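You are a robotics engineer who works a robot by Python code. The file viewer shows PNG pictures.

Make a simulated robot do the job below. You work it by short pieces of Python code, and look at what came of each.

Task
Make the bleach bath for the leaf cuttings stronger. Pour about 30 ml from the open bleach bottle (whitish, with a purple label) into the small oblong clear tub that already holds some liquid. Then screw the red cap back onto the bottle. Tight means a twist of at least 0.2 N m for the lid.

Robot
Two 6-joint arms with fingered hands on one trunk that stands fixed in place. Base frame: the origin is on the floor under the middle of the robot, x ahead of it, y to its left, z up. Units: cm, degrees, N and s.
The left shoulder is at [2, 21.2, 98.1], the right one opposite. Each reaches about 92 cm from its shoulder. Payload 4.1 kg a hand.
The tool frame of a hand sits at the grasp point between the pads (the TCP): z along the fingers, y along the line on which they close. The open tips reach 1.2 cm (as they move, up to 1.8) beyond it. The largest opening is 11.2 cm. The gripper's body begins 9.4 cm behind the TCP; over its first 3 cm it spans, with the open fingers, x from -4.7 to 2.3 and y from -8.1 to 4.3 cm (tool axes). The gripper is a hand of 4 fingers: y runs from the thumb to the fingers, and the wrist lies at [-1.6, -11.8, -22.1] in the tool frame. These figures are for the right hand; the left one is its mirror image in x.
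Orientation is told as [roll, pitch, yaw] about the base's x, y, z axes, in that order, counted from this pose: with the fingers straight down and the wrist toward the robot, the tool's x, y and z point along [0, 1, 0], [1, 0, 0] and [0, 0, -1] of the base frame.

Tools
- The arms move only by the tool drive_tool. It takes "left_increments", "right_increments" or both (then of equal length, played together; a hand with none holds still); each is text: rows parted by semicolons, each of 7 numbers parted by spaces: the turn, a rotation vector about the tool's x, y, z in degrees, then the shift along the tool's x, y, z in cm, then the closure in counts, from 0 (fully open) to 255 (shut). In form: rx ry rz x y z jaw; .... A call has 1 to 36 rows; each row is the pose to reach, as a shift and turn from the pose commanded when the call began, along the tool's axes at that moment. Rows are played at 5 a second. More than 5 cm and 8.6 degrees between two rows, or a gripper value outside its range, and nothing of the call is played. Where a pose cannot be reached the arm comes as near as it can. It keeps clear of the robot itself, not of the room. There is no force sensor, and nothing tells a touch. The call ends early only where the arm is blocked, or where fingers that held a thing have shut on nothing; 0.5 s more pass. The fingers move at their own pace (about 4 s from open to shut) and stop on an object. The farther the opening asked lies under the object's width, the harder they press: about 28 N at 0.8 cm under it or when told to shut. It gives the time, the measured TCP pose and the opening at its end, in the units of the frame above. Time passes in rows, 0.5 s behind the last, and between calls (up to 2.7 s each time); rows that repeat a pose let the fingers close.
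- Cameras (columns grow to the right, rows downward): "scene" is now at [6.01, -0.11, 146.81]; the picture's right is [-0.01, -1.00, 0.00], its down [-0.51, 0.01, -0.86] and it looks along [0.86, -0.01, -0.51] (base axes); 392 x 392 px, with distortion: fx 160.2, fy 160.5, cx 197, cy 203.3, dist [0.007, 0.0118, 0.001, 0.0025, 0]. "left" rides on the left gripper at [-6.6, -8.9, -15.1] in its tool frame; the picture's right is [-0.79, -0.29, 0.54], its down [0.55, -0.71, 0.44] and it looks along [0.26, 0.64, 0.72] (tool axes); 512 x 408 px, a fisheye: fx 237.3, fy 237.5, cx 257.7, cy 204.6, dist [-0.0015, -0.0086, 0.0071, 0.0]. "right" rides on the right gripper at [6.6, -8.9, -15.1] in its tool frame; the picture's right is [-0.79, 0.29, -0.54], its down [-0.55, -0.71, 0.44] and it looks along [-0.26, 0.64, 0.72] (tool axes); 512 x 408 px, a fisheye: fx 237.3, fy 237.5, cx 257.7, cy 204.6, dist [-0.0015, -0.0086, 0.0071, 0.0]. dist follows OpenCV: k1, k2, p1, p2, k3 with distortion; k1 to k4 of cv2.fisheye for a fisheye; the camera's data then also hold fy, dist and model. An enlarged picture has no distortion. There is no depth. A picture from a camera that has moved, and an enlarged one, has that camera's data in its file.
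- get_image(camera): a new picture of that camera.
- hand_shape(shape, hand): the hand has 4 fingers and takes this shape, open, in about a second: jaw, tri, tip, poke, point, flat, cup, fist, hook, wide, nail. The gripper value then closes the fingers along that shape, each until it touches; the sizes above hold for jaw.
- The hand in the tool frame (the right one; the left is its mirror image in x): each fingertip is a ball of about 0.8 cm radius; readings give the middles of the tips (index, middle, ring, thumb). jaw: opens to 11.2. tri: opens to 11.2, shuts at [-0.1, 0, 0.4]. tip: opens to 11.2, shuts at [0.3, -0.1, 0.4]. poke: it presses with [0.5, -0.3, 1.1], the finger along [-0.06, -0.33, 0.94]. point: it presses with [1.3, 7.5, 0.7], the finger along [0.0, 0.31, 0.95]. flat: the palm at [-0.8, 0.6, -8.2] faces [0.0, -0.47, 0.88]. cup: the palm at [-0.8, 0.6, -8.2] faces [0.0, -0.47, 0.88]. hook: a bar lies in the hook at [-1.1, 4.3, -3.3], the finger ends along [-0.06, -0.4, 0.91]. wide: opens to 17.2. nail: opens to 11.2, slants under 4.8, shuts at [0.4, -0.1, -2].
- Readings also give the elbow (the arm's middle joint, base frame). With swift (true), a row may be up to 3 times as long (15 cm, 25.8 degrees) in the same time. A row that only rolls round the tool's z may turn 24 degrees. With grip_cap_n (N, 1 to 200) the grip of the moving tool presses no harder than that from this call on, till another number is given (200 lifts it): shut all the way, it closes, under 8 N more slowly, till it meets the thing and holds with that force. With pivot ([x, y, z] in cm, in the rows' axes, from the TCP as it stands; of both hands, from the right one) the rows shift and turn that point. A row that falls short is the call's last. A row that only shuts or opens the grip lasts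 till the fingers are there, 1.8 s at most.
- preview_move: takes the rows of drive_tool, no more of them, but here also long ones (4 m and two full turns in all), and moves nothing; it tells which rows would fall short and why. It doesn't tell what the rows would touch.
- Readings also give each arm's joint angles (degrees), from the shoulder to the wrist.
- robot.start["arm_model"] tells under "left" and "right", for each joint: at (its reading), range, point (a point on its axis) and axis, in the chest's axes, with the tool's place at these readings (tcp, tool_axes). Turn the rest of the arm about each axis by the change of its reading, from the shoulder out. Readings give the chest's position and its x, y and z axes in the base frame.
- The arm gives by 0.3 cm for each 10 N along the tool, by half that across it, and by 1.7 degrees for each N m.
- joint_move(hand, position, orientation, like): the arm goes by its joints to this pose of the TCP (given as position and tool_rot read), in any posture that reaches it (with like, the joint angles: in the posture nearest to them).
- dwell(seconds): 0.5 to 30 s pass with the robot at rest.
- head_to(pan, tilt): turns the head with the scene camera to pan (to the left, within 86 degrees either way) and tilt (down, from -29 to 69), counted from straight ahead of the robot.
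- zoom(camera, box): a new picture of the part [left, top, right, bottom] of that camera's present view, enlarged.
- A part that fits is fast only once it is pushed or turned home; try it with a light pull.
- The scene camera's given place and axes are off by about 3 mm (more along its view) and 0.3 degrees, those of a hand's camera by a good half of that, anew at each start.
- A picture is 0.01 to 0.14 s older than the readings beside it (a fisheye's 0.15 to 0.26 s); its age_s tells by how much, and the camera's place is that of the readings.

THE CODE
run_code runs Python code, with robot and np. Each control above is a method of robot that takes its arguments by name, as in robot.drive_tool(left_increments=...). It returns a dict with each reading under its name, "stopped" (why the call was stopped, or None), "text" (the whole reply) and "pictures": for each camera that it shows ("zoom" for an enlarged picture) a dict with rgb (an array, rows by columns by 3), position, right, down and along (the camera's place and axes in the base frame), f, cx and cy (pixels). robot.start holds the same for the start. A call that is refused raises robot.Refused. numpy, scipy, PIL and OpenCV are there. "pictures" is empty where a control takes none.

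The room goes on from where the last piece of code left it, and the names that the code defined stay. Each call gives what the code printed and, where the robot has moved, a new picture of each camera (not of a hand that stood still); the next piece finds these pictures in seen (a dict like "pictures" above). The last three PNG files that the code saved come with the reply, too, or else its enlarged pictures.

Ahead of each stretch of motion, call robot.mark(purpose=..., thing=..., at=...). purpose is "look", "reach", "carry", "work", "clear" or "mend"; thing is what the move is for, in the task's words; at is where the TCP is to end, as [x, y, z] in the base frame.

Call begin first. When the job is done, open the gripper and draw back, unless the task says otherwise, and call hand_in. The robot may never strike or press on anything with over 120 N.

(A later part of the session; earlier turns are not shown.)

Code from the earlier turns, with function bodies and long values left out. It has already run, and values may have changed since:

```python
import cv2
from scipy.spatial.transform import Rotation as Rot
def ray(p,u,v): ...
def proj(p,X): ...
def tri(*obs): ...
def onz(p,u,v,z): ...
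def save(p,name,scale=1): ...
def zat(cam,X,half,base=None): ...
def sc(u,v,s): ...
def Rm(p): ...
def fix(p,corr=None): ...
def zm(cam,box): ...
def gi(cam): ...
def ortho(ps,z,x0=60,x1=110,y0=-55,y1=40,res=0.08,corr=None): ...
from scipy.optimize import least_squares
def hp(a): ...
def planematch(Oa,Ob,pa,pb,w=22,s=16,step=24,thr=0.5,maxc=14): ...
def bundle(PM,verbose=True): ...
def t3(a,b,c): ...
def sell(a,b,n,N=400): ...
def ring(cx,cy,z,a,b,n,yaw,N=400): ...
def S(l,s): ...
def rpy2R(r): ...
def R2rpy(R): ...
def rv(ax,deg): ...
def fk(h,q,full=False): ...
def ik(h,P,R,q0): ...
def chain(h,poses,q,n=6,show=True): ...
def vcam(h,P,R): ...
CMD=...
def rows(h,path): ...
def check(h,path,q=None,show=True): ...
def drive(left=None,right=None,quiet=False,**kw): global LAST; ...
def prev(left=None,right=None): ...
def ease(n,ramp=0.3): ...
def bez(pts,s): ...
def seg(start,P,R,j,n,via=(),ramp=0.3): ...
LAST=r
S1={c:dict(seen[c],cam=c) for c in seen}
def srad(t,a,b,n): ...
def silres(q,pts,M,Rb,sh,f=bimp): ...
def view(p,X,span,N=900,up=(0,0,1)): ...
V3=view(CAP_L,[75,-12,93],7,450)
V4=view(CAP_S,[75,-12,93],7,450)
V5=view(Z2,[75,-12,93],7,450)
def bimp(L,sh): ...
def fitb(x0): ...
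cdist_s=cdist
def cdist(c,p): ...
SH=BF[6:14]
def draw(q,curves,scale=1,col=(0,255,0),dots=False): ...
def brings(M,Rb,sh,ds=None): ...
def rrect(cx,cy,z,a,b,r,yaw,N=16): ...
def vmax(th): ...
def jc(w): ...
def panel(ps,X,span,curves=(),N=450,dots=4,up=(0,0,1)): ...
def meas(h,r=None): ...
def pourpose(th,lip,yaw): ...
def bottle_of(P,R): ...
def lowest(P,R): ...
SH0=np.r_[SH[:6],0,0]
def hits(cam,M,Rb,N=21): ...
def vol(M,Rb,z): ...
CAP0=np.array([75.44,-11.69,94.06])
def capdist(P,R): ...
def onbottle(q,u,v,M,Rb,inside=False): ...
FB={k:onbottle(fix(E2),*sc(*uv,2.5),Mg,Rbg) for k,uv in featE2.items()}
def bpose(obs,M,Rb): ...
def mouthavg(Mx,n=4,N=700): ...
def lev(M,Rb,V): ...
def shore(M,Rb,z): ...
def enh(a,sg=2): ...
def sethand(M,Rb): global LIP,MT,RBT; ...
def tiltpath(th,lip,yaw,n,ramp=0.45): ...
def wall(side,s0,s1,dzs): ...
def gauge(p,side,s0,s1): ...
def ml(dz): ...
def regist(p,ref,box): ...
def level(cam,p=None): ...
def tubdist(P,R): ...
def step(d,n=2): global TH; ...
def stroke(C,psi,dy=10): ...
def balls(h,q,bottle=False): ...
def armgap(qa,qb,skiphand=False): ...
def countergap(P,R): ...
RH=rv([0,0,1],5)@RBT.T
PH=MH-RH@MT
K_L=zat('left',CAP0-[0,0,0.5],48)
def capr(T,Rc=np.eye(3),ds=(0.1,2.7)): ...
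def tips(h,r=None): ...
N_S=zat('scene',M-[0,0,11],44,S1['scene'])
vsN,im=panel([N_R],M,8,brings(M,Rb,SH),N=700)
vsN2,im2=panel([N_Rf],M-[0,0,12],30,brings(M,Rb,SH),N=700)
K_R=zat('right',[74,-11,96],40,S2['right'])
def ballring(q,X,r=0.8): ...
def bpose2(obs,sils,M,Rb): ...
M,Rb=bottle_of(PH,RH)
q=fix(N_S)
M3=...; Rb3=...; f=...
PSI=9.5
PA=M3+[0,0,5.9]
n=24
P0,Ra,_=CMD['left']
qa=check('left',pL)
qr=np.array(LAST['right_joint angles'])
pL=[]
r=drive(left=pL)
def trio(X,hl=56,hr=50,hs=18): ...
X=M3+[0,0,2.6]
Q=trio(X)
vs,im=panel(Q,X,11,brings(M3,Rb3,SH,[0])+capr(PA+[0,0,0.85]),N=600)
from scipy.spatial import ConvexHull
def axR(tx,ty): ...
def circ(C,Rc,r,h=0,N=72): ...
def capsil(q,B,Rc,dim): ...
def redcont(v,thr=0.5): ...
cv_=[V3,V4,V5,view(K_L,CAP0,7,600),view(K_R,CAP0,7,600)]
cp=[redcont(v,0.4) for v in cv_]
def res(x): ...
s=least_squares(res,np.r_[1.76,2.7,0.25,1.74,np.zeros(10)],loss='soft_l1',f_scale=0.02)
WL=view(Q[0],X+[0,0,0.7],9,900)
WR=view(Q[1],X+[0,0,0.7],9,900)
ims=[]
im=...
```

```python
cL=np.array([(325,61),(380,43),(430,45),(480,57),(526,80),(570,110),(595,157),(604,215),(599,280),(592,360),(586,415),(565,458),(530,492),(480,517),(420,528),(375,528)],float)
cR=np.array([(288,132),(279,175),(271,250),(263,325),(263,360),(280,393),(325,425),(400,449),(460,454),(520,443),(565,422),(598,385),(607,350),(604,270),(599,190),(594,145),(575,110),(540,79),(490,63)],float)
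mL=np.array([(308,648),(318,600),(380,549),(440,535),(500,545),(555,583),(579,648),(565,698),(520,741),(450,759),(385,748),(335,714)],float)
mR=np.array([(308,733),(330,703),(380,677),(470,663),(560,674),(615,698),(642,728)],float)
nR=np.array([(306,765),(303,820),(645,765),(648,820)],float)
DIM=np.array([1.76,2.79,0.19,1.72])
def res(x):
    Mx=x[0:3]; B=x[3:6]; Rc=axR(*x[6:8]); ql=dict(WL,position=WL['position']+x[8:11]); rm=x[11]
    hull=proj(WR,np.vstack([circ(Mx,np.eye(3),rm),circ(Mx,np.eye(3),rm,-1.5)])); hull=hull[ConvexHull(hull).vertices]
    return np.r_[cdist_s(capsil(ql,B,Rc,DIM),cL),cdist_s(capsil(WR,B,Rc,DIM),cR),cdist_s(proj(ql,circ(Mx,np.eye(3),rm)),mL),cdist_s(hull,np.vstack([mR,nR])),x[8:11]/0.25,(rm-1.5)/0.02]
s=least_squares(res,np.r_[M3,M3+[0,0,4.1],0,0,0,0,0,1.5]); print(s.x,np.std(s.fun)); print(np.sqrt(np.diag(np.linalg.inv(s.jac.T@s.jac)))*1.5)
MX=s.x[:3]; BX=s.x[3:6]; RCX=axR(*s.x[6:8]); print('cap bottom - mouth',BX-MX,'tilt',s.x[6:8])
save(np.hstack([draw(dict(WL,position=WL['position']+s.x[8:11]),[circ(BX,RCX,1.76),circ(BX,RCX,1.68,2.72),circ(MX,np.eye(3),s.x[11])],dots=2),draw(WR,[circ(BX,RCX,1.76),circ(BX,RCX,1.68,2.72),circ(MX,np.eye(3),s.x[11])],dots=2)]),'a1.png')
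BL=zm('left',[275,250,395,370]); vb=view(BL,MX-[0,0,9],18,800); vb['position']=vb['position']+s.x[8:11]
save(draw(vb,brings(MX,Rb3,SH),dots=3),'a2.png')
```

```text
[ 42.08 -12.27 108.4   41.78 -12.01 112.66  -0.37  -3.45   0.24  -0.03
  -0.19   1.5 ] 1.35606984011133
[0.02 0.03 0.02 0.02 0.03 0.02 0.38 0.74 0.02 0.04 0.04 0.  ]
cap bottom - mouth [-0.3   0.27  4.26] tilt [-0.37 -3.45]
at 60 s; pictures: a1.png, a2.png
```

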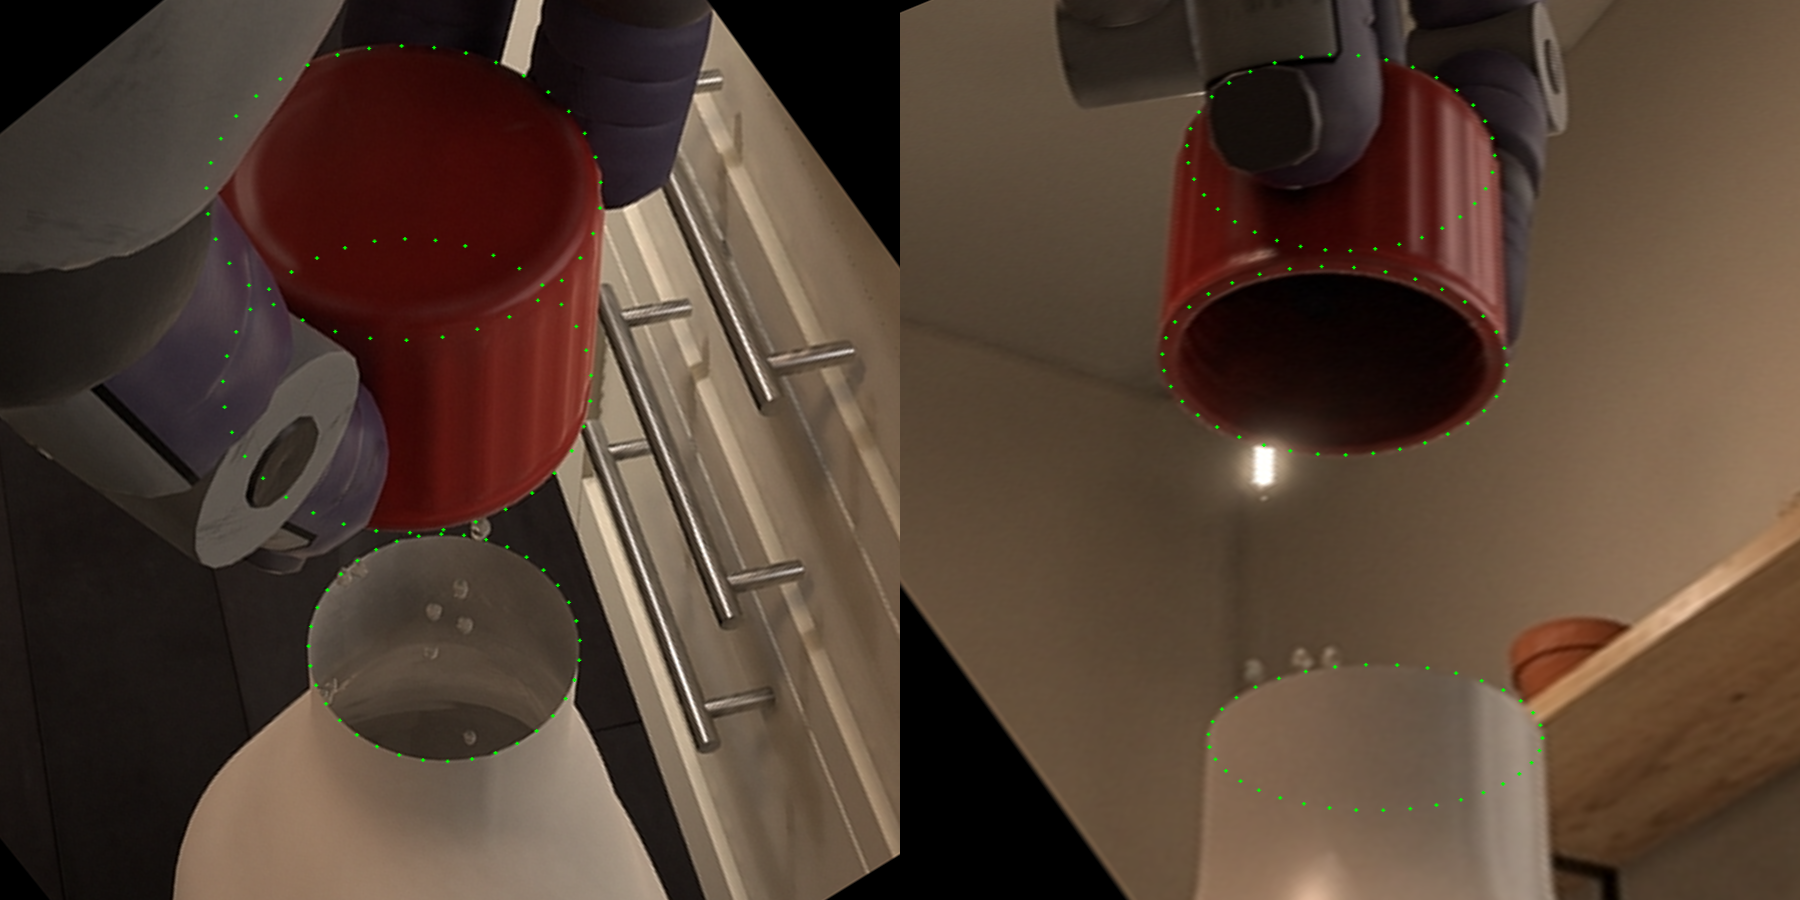

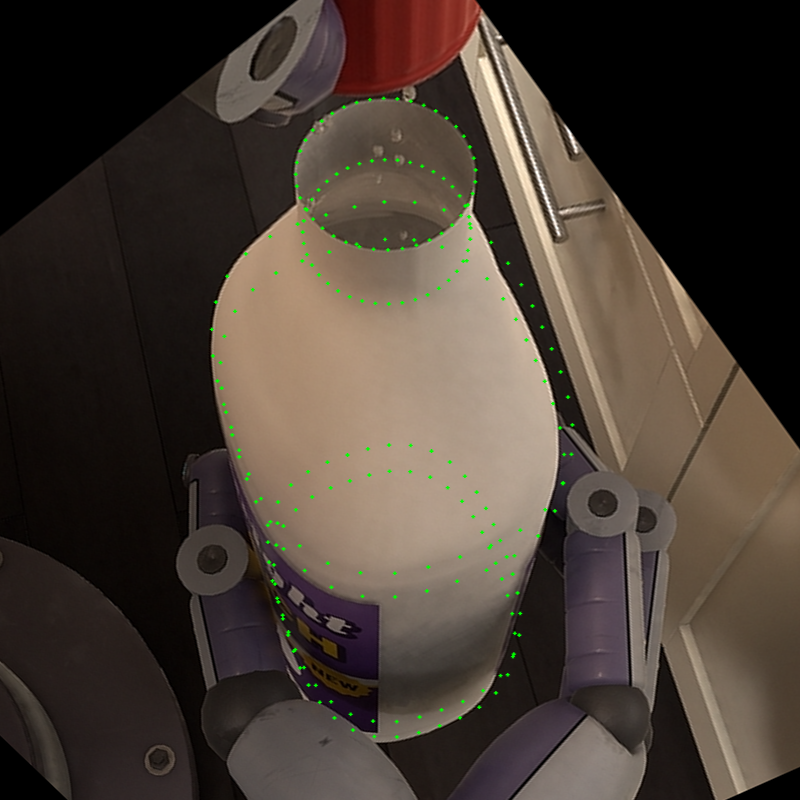

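```python
AXB=axR(0.3,0.2)[:,2]
P0,Ra,_=CMD['left']; CT=np.array([0.04,0,0.37])-1.28*Ra.T@RCX[:,2]
def align(a,b):
    c=np.cross(a,b); return Rot.from_rotvec(c/np.linalg.norm(c)*np.arcsin(np.linalg.norm(c))).as_matrix()
B0=P0+Ra@CT; R1=align(RCX[:,2],AXB)@Ra; B1_=B0+(MX+1.7*AXB-BX); P1=B1_-R1@CT; print(P1,R2rpy(R1))
p=seg(CMD['left'],P1,R1,255,5,via=[P1+[0,0,1.2]],ramp=0.45); check('left',p)
robot.mark(purpose='carry',thing='red cap',at=P1.tolist())
r=drive(left=p); print(r['left_fingertips'],r['right_position'],r['right_tool_rot'])
def rview(h=1.5,span=7,N=900):
    return view(zm('right',[40,72,160,192]),MX+[0,0,h],span,N)
def look(h,names=('a1.png','a2.png')):
    X=MX+[0,0,1.5]; a=zat('left',X,56,vcam('left',*meas('left'))); c=zat('scene',X,14,S1['scene'])
    wl=view(a,X,8,700); wl['position']=wl['position']+[0.24,-0.03,-0.19]; ws=view(c,X,8,700); wr=rview()
    Rc=axR(0.3,0.2); cs=[circ(MX+h*AXB,Rc,1.76),circ(MX+h*AXB,Rc,1.68,2.72),circ(MX,Rc,1.5)]
    save(draw(wr,cs,dots=2),names[0]); save(np.hstack([draw(wl,cs,dots=2),draw(ws,cs,dots=2)]),names[1]); return wl,wr,ws
wl,wr,ws=look(1.7)
```

```text
[ 42.28 -12.17 111.74] [-1.84 -6.27 50.27]
left 5 rows; max step 0.76 cm 1.1 deg; ik err 0.00; max dq 2; min|j6| 102 end [-65.  49.   0.  65. -48. 102. 115.]
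t 61.7 left cmd [ 42.28 -12.17 111.74] [-1.84 -6.27 50.27] is [42.35, -12.21, 111.87] [-2.0, -6.3, 50.5] w 2.36
[[-0.76, 1.94, 0.51], [1.08, 2.14, 0.38], [2.68, -2.54, -6.25], [0.01, -2.24, 0.29]] [41.85, -11.05, 93.3] [88.4, 0.5, 6.1]
at 62 s; pictures: scene, left, a1.png, a2.png
```

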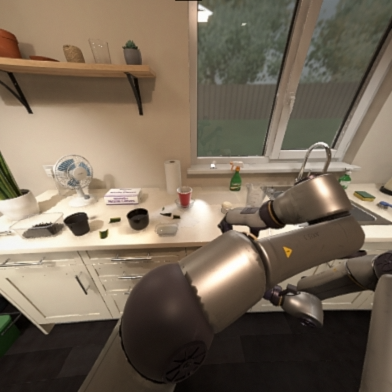

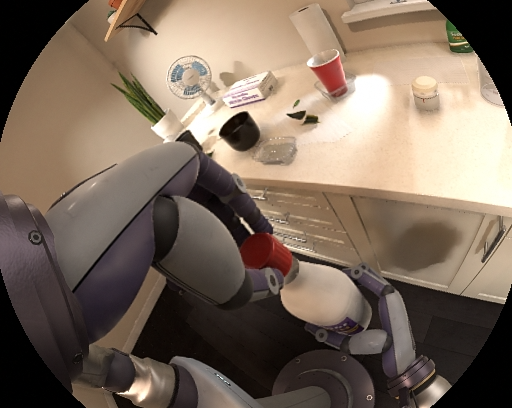

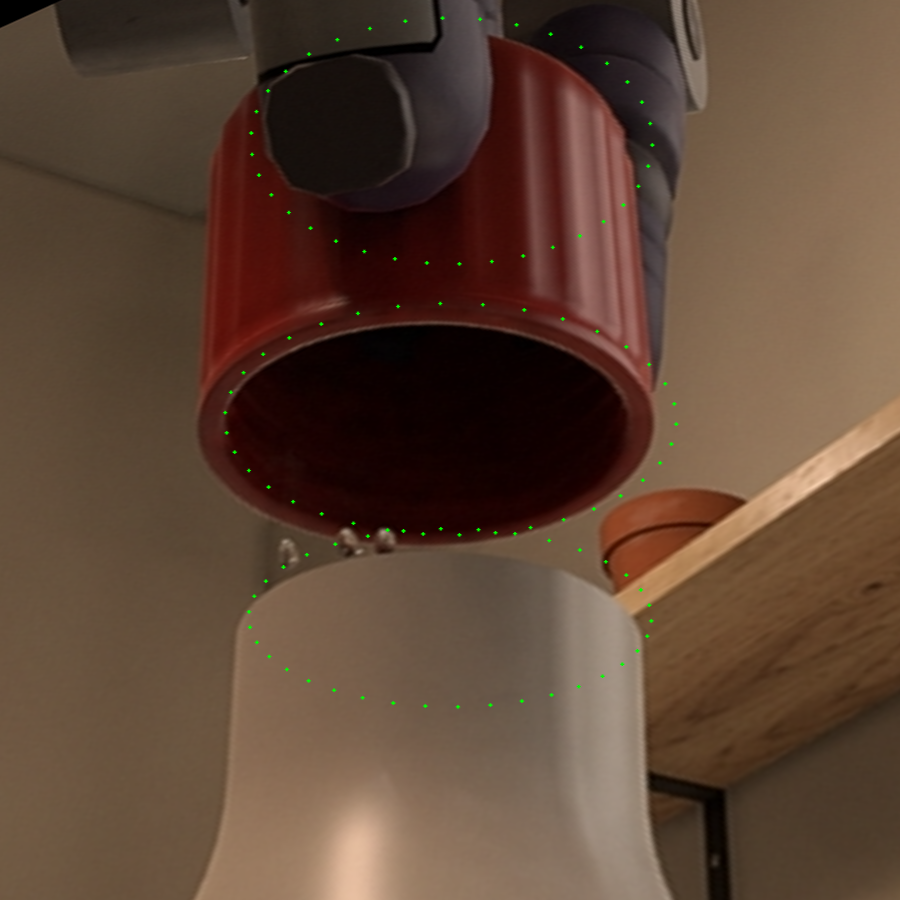

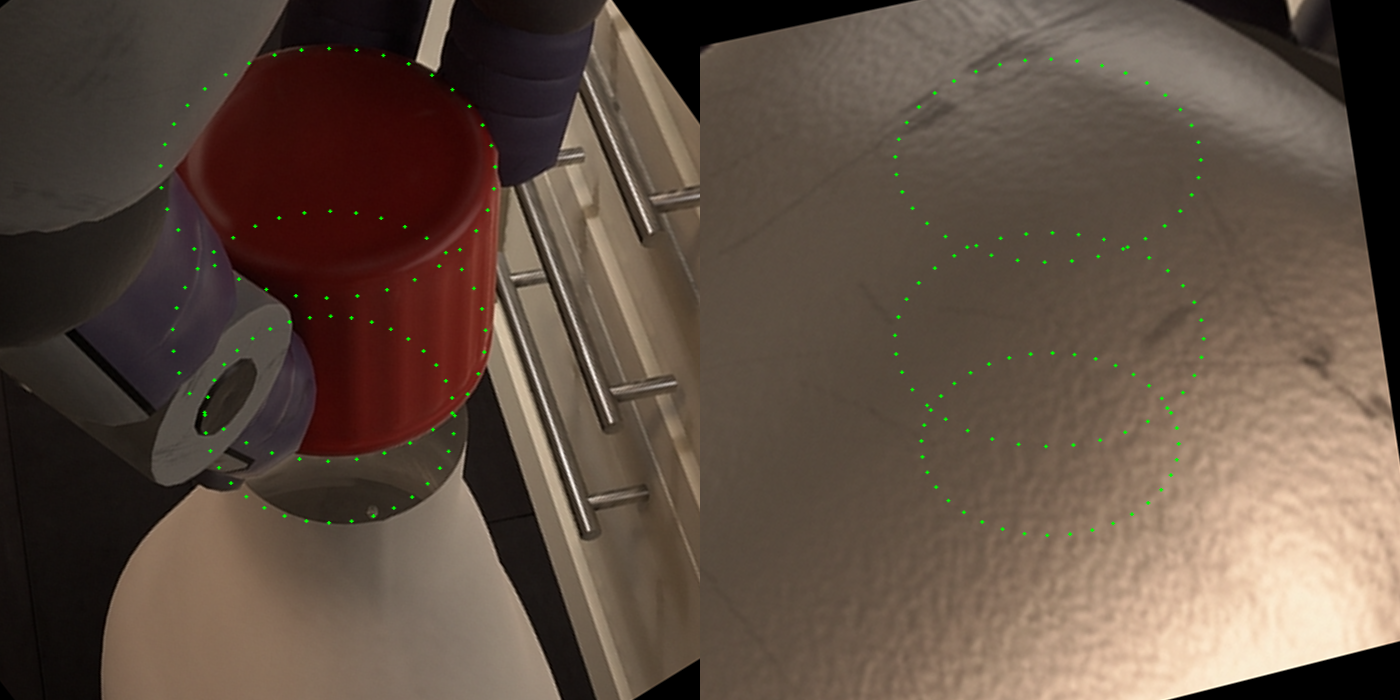

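```python
RPOSE={k:Q[1][k] for k in ('position','right','down','along')}
def rview(h=1.0,span=7,N=900):
    return view(dict(zm('right',[40,72,160,192]),**RPOSE),MX+[0,0,h],span,N)
WR0=rview(); HCAP=1.7
def lower(dh,dxy=(0,0),n=3):
    global HCAP
    P0,Ra,j=CMD['left']; HCAP-=dh
    r=drive(left=seg(CMD['left'],P0-dh*AXB+[*dxy,0],Ra,j,n,via=[P0+[*dxy,-dh/2]],ramp=0.45)); print('h',HCAP,r['left_fingertips'],r['right_position'],r['right_tool_rot'])
lower(0.8,(0.05,-0.13)); wl,wr,ws=look(HCAP); save(WR0,'a3.png')
```

```text
t 62.6 left cmd [ 42.33 -12.3  110.94] [-1.84 -6.27 50.27] is [42.23, -12.22, 111.03] [-1.9, -6.3, 50.5] w 2.36
h 0.8999999999999999 [[-0.76, 1.94, 0.51], [1.03, 2.08, 0.36], [2.68, -2.54, -6.25], [0.01, -2.24, 0.29]] [41.92, -11.07, 93.51] [88.5, 0.4, 6.2]
at 63 s; pictures: scene, left, a1.png, a2.png, a3.png
```

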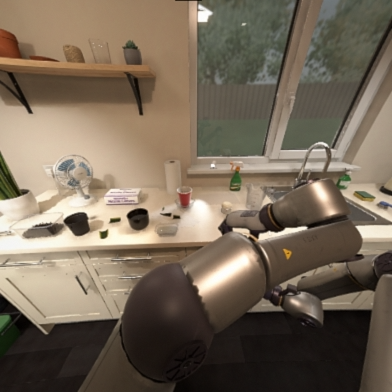

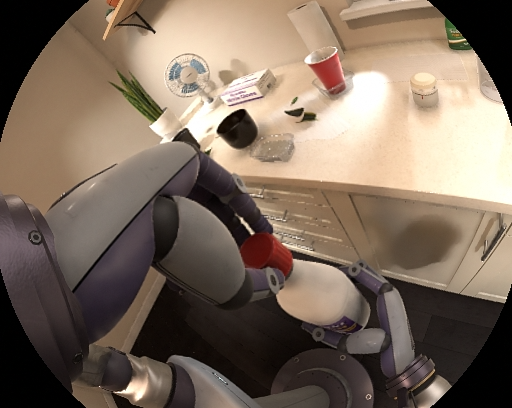

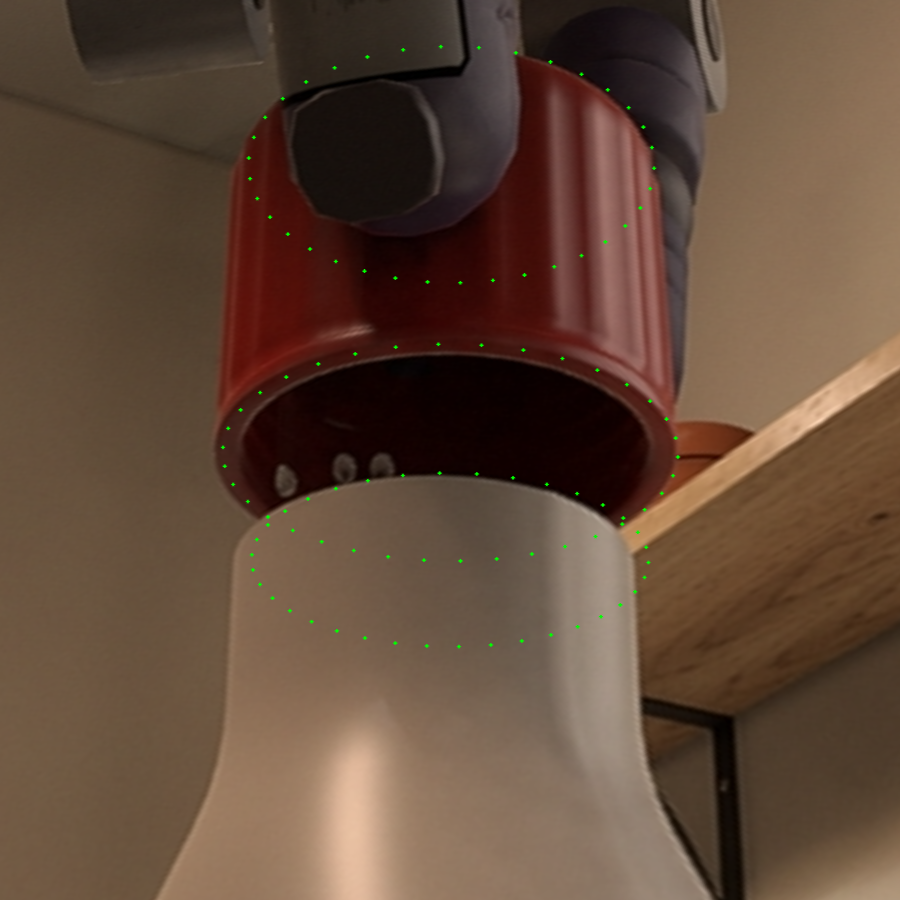

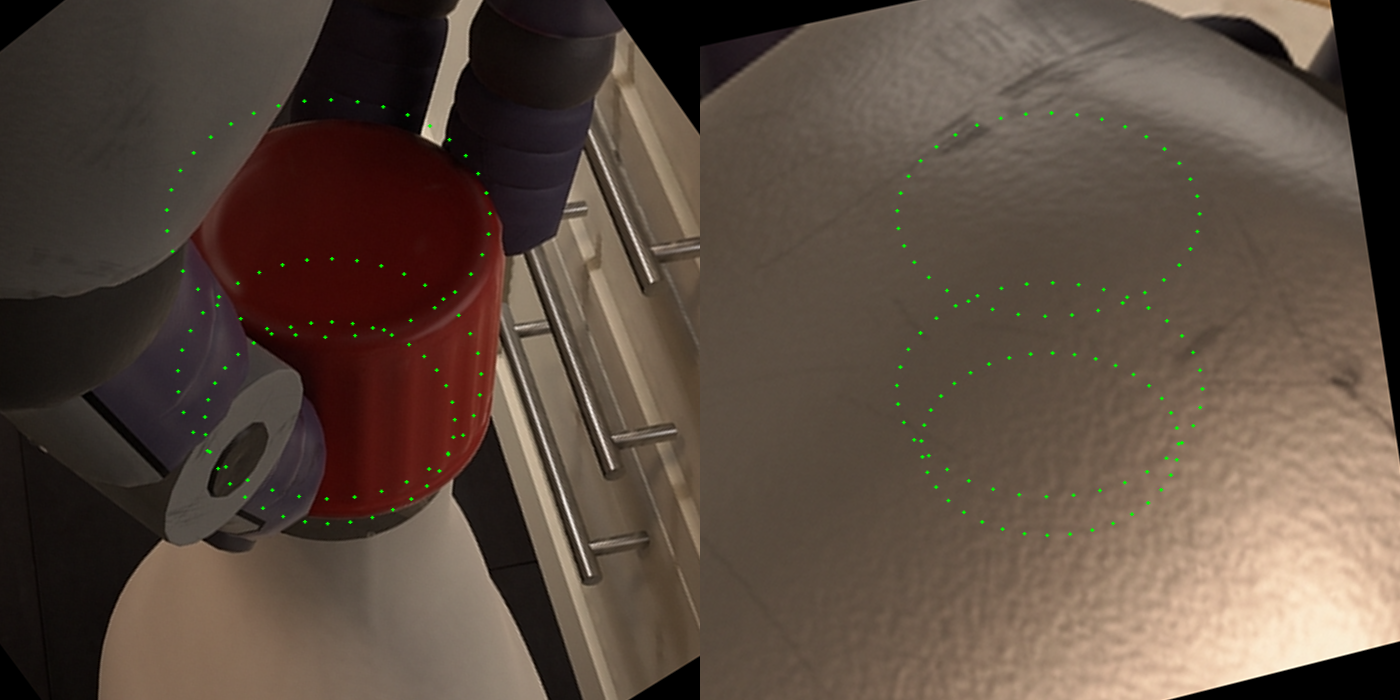

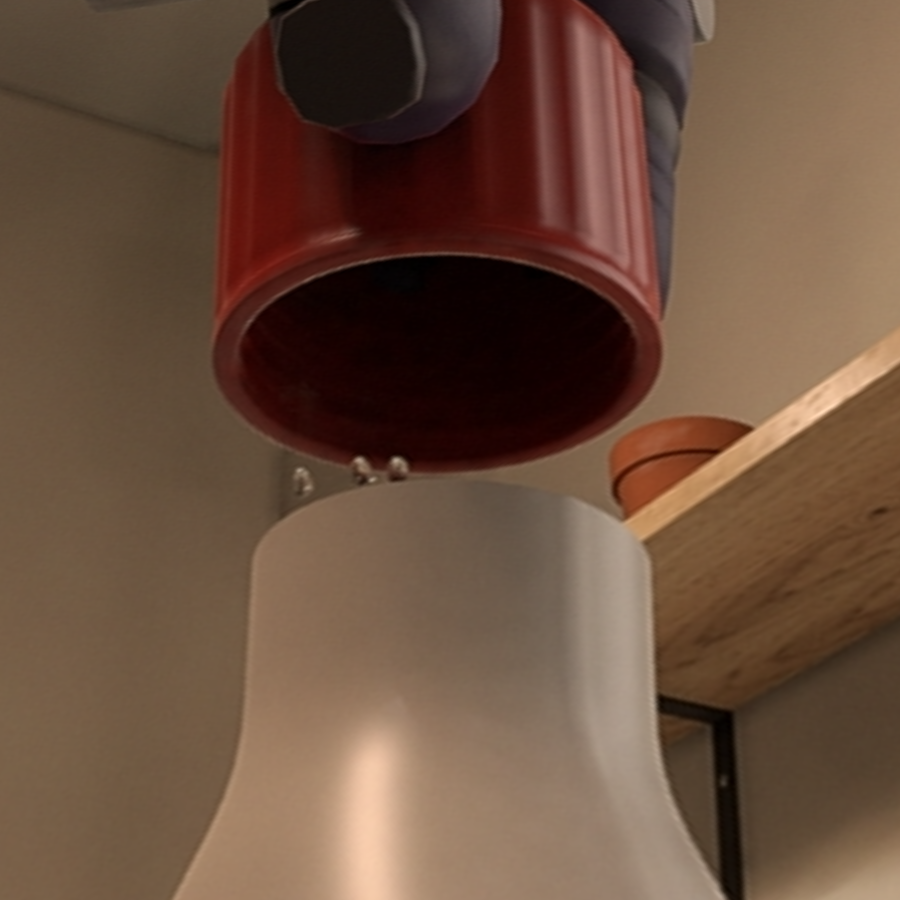

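```python
def shift(a,b,box,s=40):
    x0,y0,x1,y1=box; A=cv2.cvtColor(a['rgb'],cv2.COLOR_RGB2GRAY).astype(np.float32);B=cv2.cvtColor(b['rgb'],cv2.COLOR_RGB2GRAY).astype(np.float32)
    A=np.pad(A,s,mode='edge');B=np.pad(B,s,mode='edge'); f=lambda g:cv2.GaussianBlur(g,(0,0),1.5)-cv2.GaussianBlur(g,(0,0),6); A=f(A);B=f(B)
    r=cv2.matchTemplate(B[y0:y1+2*s,x0:x1+2*s],A[y0+s:y1+s,x0+s:x1+s],cv2.TM_CCOEFF_NORMED); _,m,_,(i,j)=cv2.minMaxLoc(r); return i-s,j-s,round(m,2)
WRS=[WR0,wr]; print('bg',shift(WR0,wr,(700,380,880,780)))
lower(0.7,(0.08,0.05)); wl,wr,ws=look(HCAP); WRS.append(wr); print('bg',shift(WR0,wr,(700,380,880,780)))
```

```text
bg (1, 5, 0.98)
t 63.7 left cmd [ 42.4  -12.25 110.24] [-1.84 -6.27 50.27] is [42.43, -12.34, 110.27] [-1.9, -6.3, 50.5] w 2.36
h 0.19999999999999996 [[-0.76, 1.94, 0.51], [1.03, 2.08, 0.36], [2.68, -2.54, -6.25], [0.01, -2.24, 0.29]] [41.93, -11.07, 93.49] [88.6, 0.4, 6.2]
bg (-1, 4, 0.98)
at 64 s; pictures: scene, left, a1.png, a2.png
```

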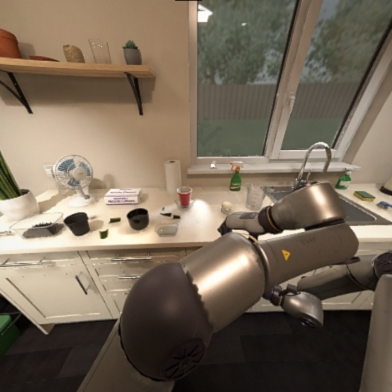

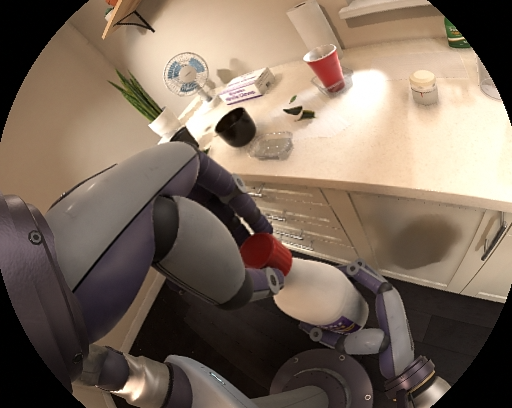

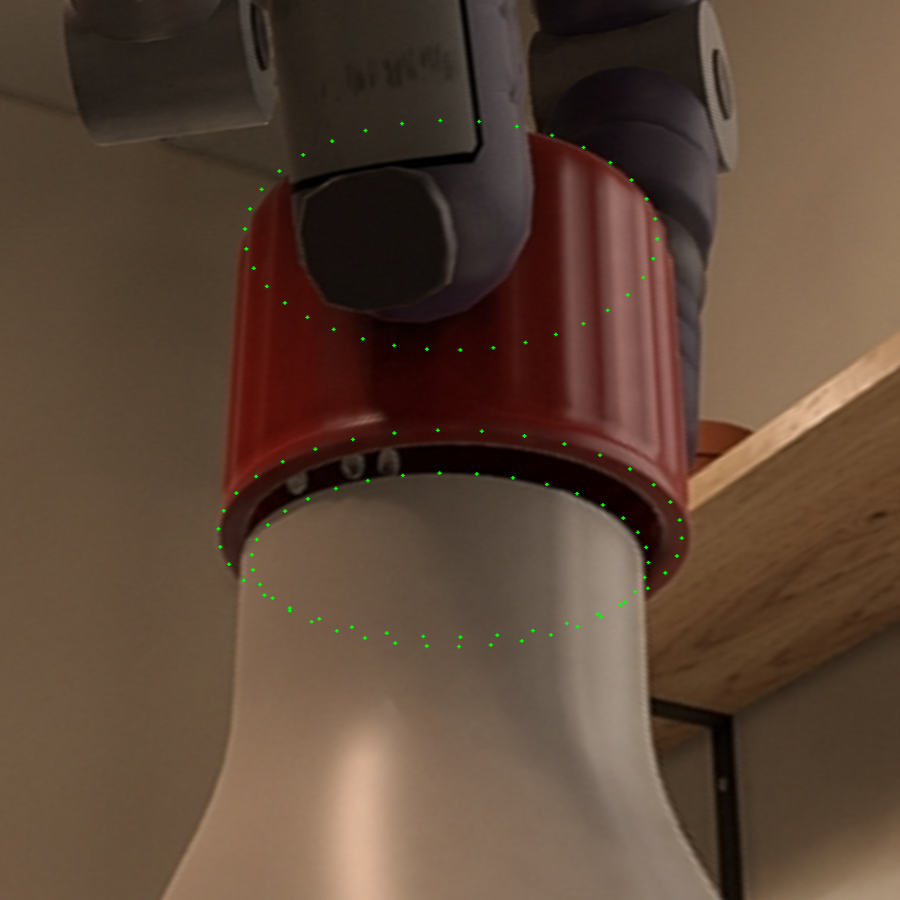

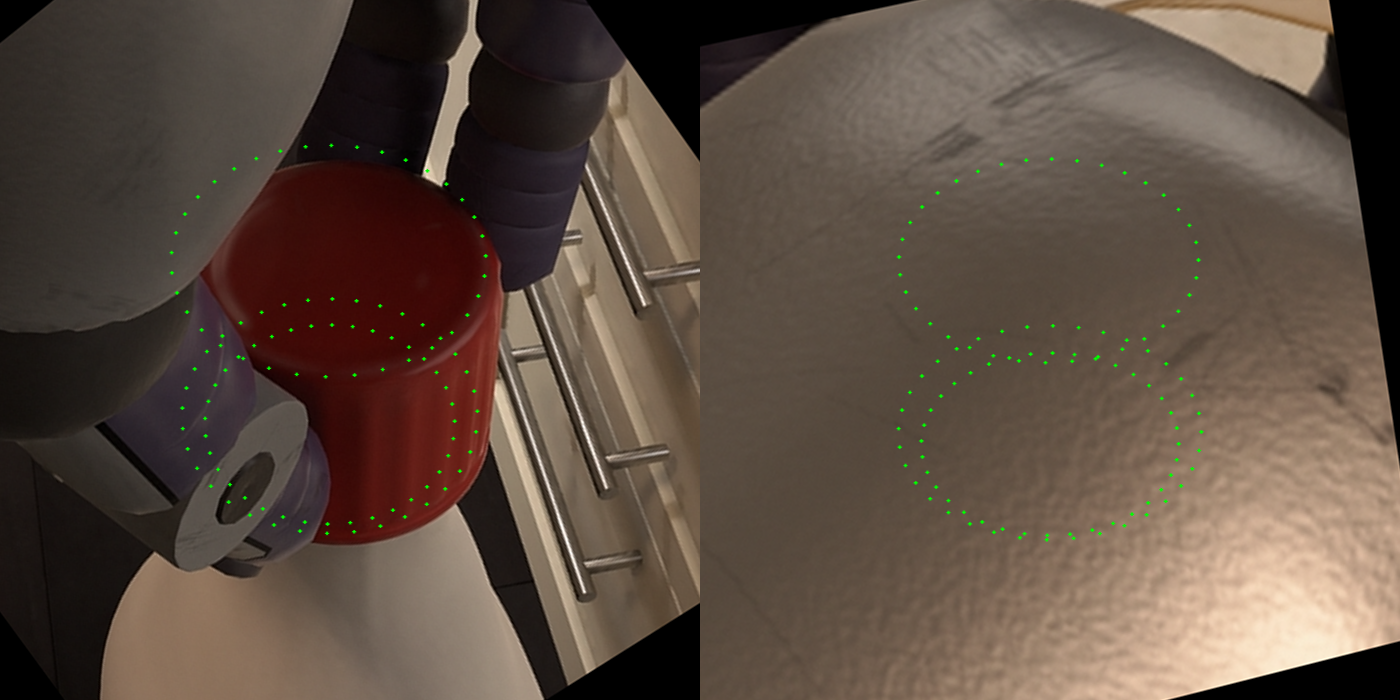

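```python
lower(0.5,(0.04,0.03),2); wl,wr,ws=look(HCAP); WRS.append(wr); print('bg',shift(WR0,wr,(700,380,880,780)))
```

```text
t 64.4 left cmd [ 42.44 -12.22 109.74] [-1.84 -6.27 50.27] is [42.47, -12.27, 109.95] [-1.9, -6.3, 50.5] w 2.36
h -0.30000000000000004 [[-0.76, 1.94, 0.51], [1.03, 2.08, 0.36], [2.68, -2.54, -6.25], [0.01, -2.24, 0.29]] [41.93, -11.07, 93.49] [88.6, 0.5, 6.2]
bg (-2, 4, 0.98)
at 64 s; pictures: scene, left, a1.png, a2.png
```

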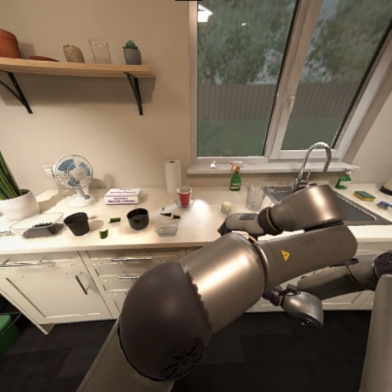

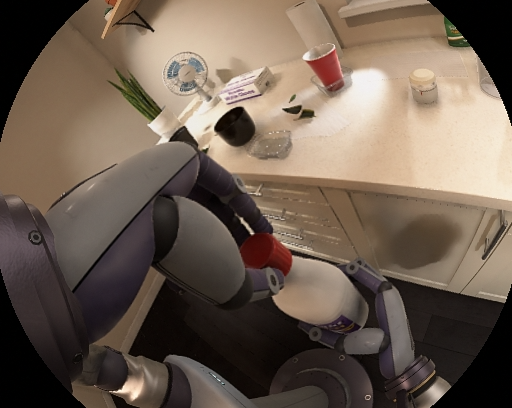

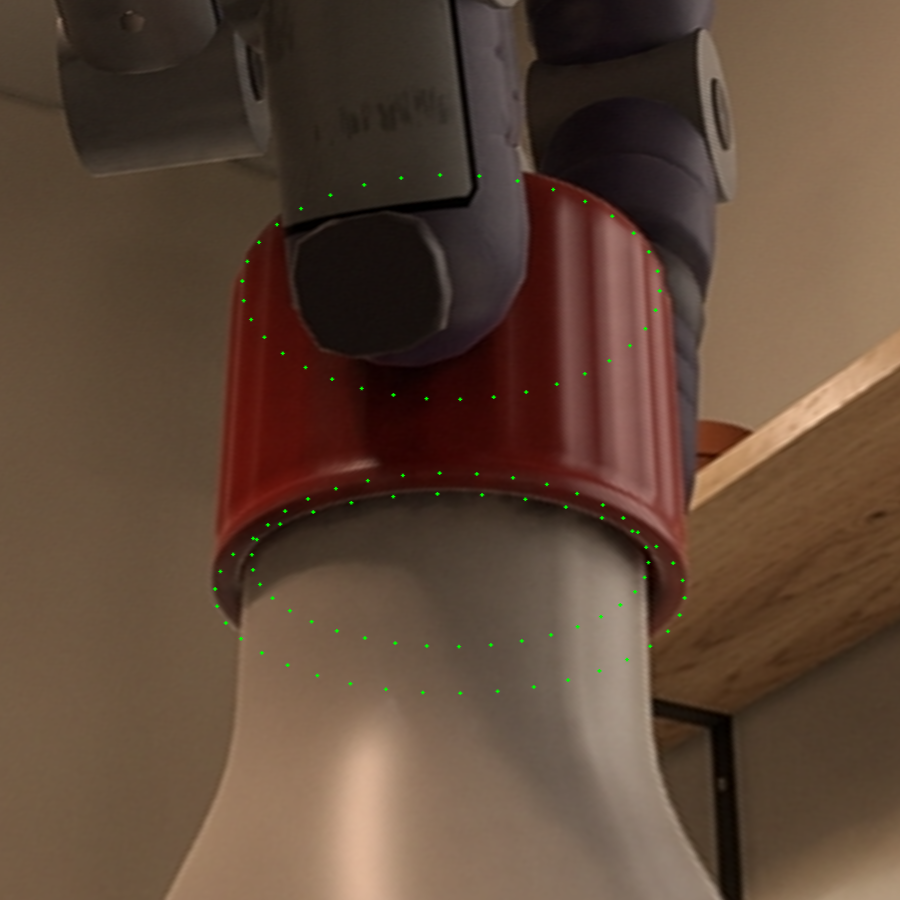

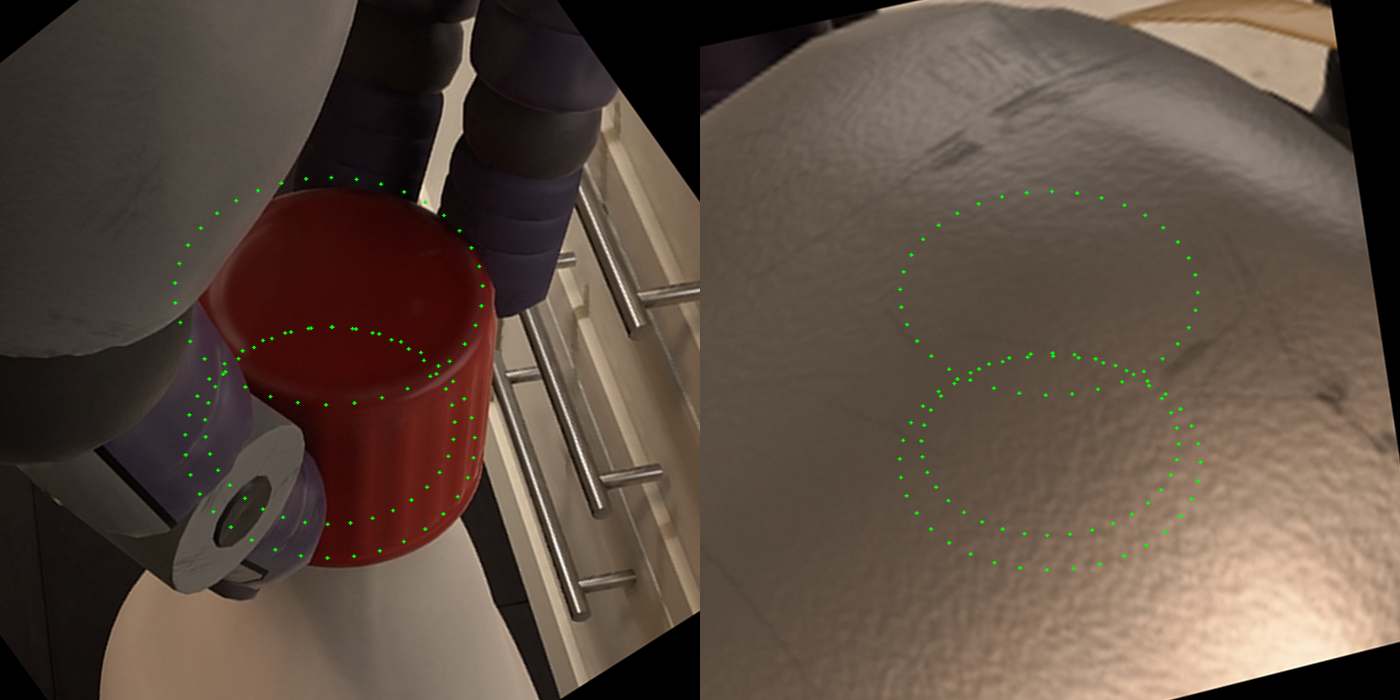

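```python
lower(0.3,(0,0),2); wl,wr,ws=look(HCAP); WRS.append(wr); print('bg',shift(WR0,wr,(700,380,880,780)),'cap',shift(WRS[-2],wr,(250,420,650,560)),'neck',shift(WRS[-2],wr,(150,660,400,890)))
```

```text
t 64.9 left cmd [ 42.44 -12.23 109.44] [-1.84 -6.27 50.27] is [42.39, -12.22, 109.79] [-1.9, -6.3, 50.5] w 2.36
h -0.6000000000000001 [[-0.76, 1.94, 0.51], [1.03, 2.08, 0.36], [2.68, -2.54, -6.25], [0.01, -2.24, 0.29]] [41.91, -11.03, 93.3] [88.5, 0.6, 6.3]
bg (-2, 1, 0.98) cap (-4, 17, 0.93) neck (2, -1, 0.97)
at 65 s; pictures: scene, a1.png, a2.png
```

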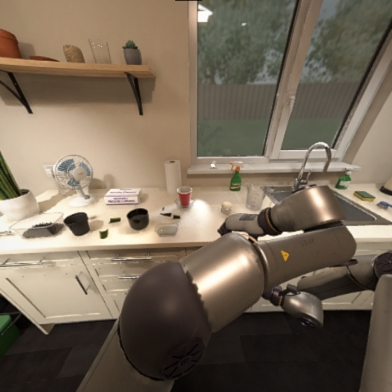

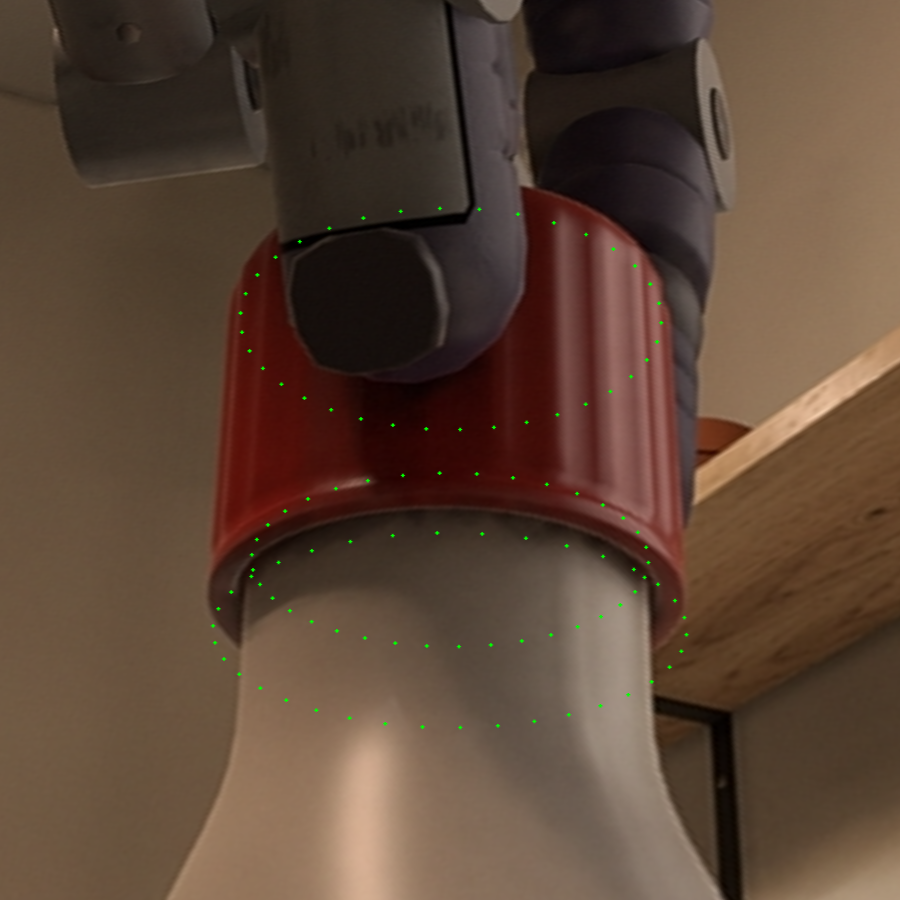

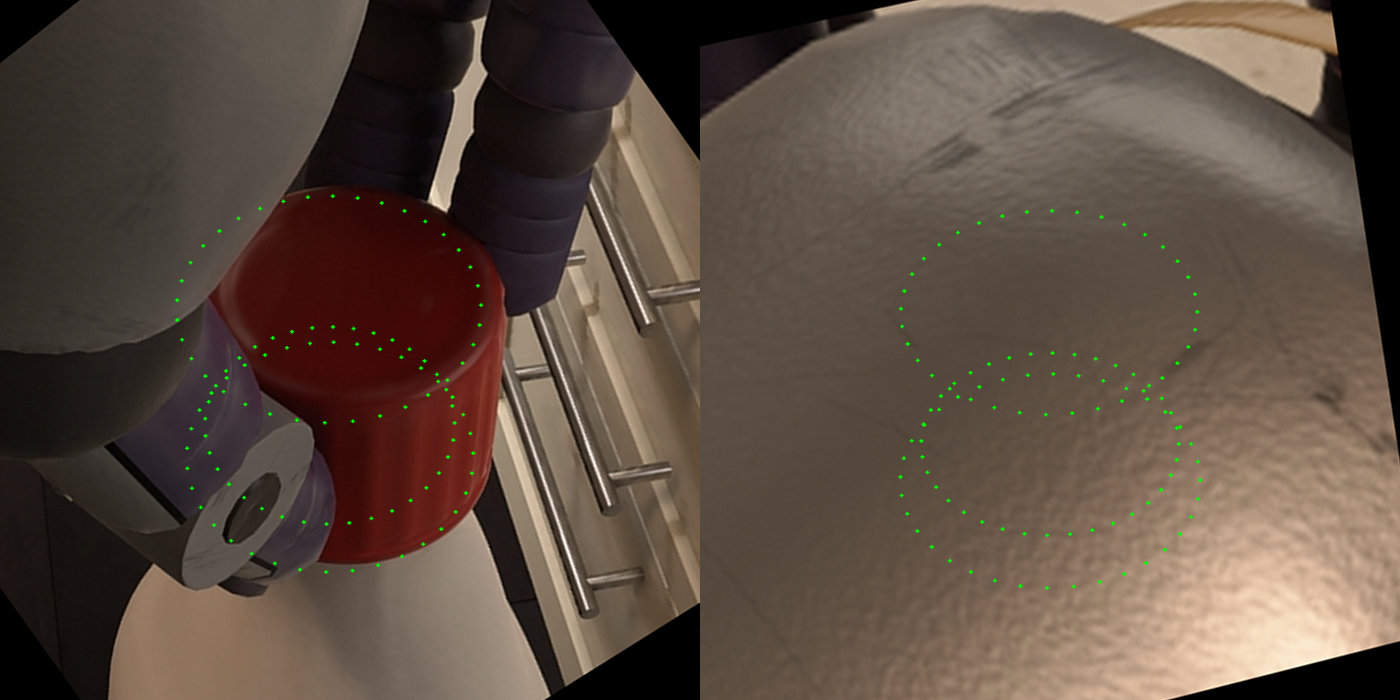

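```python
def turn(deg,dz,n,start=None,C=None,ramp=0.15):
    P0,Ra,j=start or CMD['left']; C=P0+Ra@np.array([0.04,0,0.37]) if C is None else C
    return [(C+rv(AXB,deg*s)@(P0-C)+dz*s*AXB,rv(AXB,deg*s)@Ra,j) for s in ease(n,ramp)]
def captop(k=3):
    ps=[zm('left',[232,222,300,290]) for _ in range(k)]; a=np.mean([p['rgb'].astype(np.float32) for p in ps],0); return dict(ps[0],rgb=a.round().astype(np.uint8),avg=a)
def hpv(p):
    g=np.log(p['avg'].sum(2)+8); return np.clip(128+(cv2.GaussianBlur(g,(0,0),0.8)-cv2.GaussianBlur(g,(0,0),5))*1200,0,255).astype(np.uint8)
CTP=[captop()]
p=turn(-182,0,26); qa=check('left',p); qr=np.array(LAST['right_joint angles']); print(np.array([armgap(q_,qr,True) for q_ in qa]).round(1)); prev(left=p)
assert abs(qa[-1][5])<113
robot.mark(purpose='work',thing='red cap',at=p[-1][0].tolist())
r=drive(left=p); print(r['left_fingertips'],r['right_position'],r['right_tool_rot'])
wl,wr,ws=look(HCAP); WRS.append(wr); print('bg',shift(WR0,wr,(700,380,880,780)),'cap',shift(WRS[-2],wr,(250,460,650,580)),'neck',shift(WRS[-2],wr,(150,660,400,890)))
CTP.append(captop()); save(np.hstack([hpv(c) for c in CTP[-2:]]),'a3.png',1.7)
```

```text
left 26 rows; max step 0.01 cm 7.9 deg; ik err 0.00; max dq 20; min|j6| 30 end [-38.  60.   0.  17.  31. 115. -77.]
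[4.5 4.2 4.2 4.2 4.2 4.3 4.3 4.3 4.3 4.4 4.4 4.4 4.4 4.5 4.5 4.5 4.5 4.5
 4.5 4.6 4.6 4.6 4.6 4.6 4.6 4.6 4.5]
left hand would fall short: row 25, 26 (row 25: joint 5 at its end (1 is at the shoulder); short by 0.3 cm and 161.0 degrees; another posture of the arm reaches the last pose)
left fingertips at the last pose, as now bent (base frame): [[40.5, -13.1, 109.4], [41.9, -14.4, 109.4], [46.8, -11.7, 115.4], [44.0, -10.5, 109.0]]
Traceback (most recent call last):
  File "code49", line 10, in <module>
    assert abs(qa[-1][5])<113
           ^^^^^^^^^^^^^^^^^^
AssertionError
at 65 s; pictures: scene, 215_zoom.png, 216_zoom.png, 217_zoom.png
```

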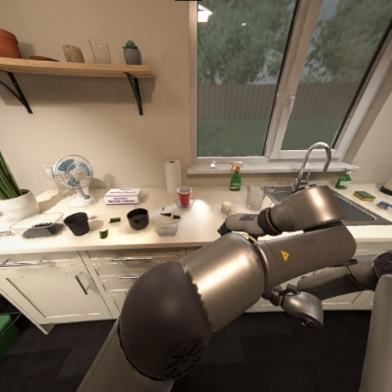

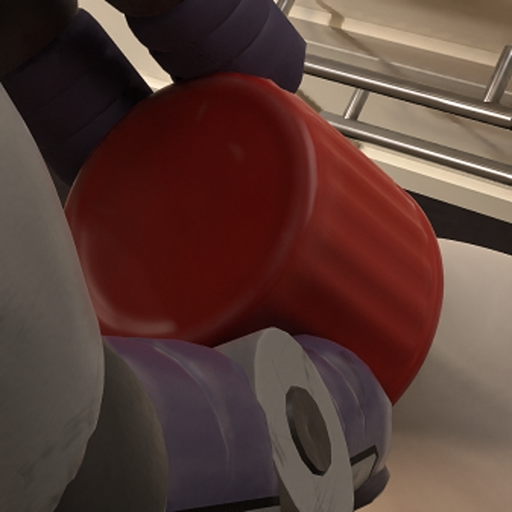

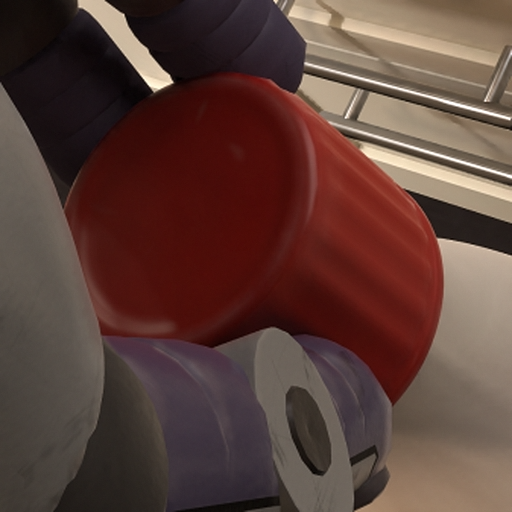

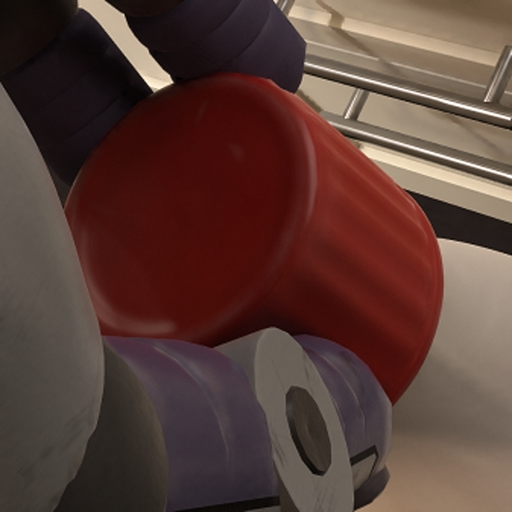

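```python
p=turn(-168,0,26); qa=check('left',p); prev(left=p)
assert abs(qa[-1][5])<112
robot.mark(purpose='work',thing='red cap',at=p[-1][0].tolist())
r=drive(left=p); print(r['left_fingertips'],r['right_position'],r['right_tool_rot'],r['left_joint angles'])
wl,wr,ws=look(HCAP); WRS.append(wr); print('bg',shift(WR0,wr,(700,380,880,780)),'cap',shift(WRS[-2],wr,(250,460,650,580)),'neck',shift(WRS[-2],wr,(150,660,400,890)))
CTP.append(captop()); save(np.hstack([hpv(c) for c in CTP[-2:]]),'a3.png',1.7)
```

```text
left 26 rows; max step 0.01 cm 7.3 deg; ik err 0.00; max dq 19; min|j6| 30 end [-38.  48.   0.  43.  28.  94. -75.]
every row is in reach
left fingertips at the last pose, as now bent (base frame): [[40.8, -13.6, 109.4], [42.5, -14.5, 109.4], [46.6, -10.7, 115.4], [43.5, -10.2, 109.0]]
t 70.4 left cmd [ 42.44 -12.12 109.44] [  -2.12   -6.93 -117.7 ] is [42.41, -12.17, 109.73] [-2.0, -7.2, -117.6] w 2.32
[[-0.76, 1.94, 0.51], [1.03, 2.08, 0.36], [2.68, -2.54, -6.25], [0.01, -2.24, 0.29]] [41.93, -11.03, 93.34] [88.7, 0.8, 6.1] [-37.8, 48.0, 0.0, 42.5, 28.0, 94.0, -74.6]
bg (25, -24, 0.76) cap (35, 18, 0.78) neck (34, -13, 0.9)
at 70 s; pictures: scene, left, a1.png, a2.png, a3.png
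```

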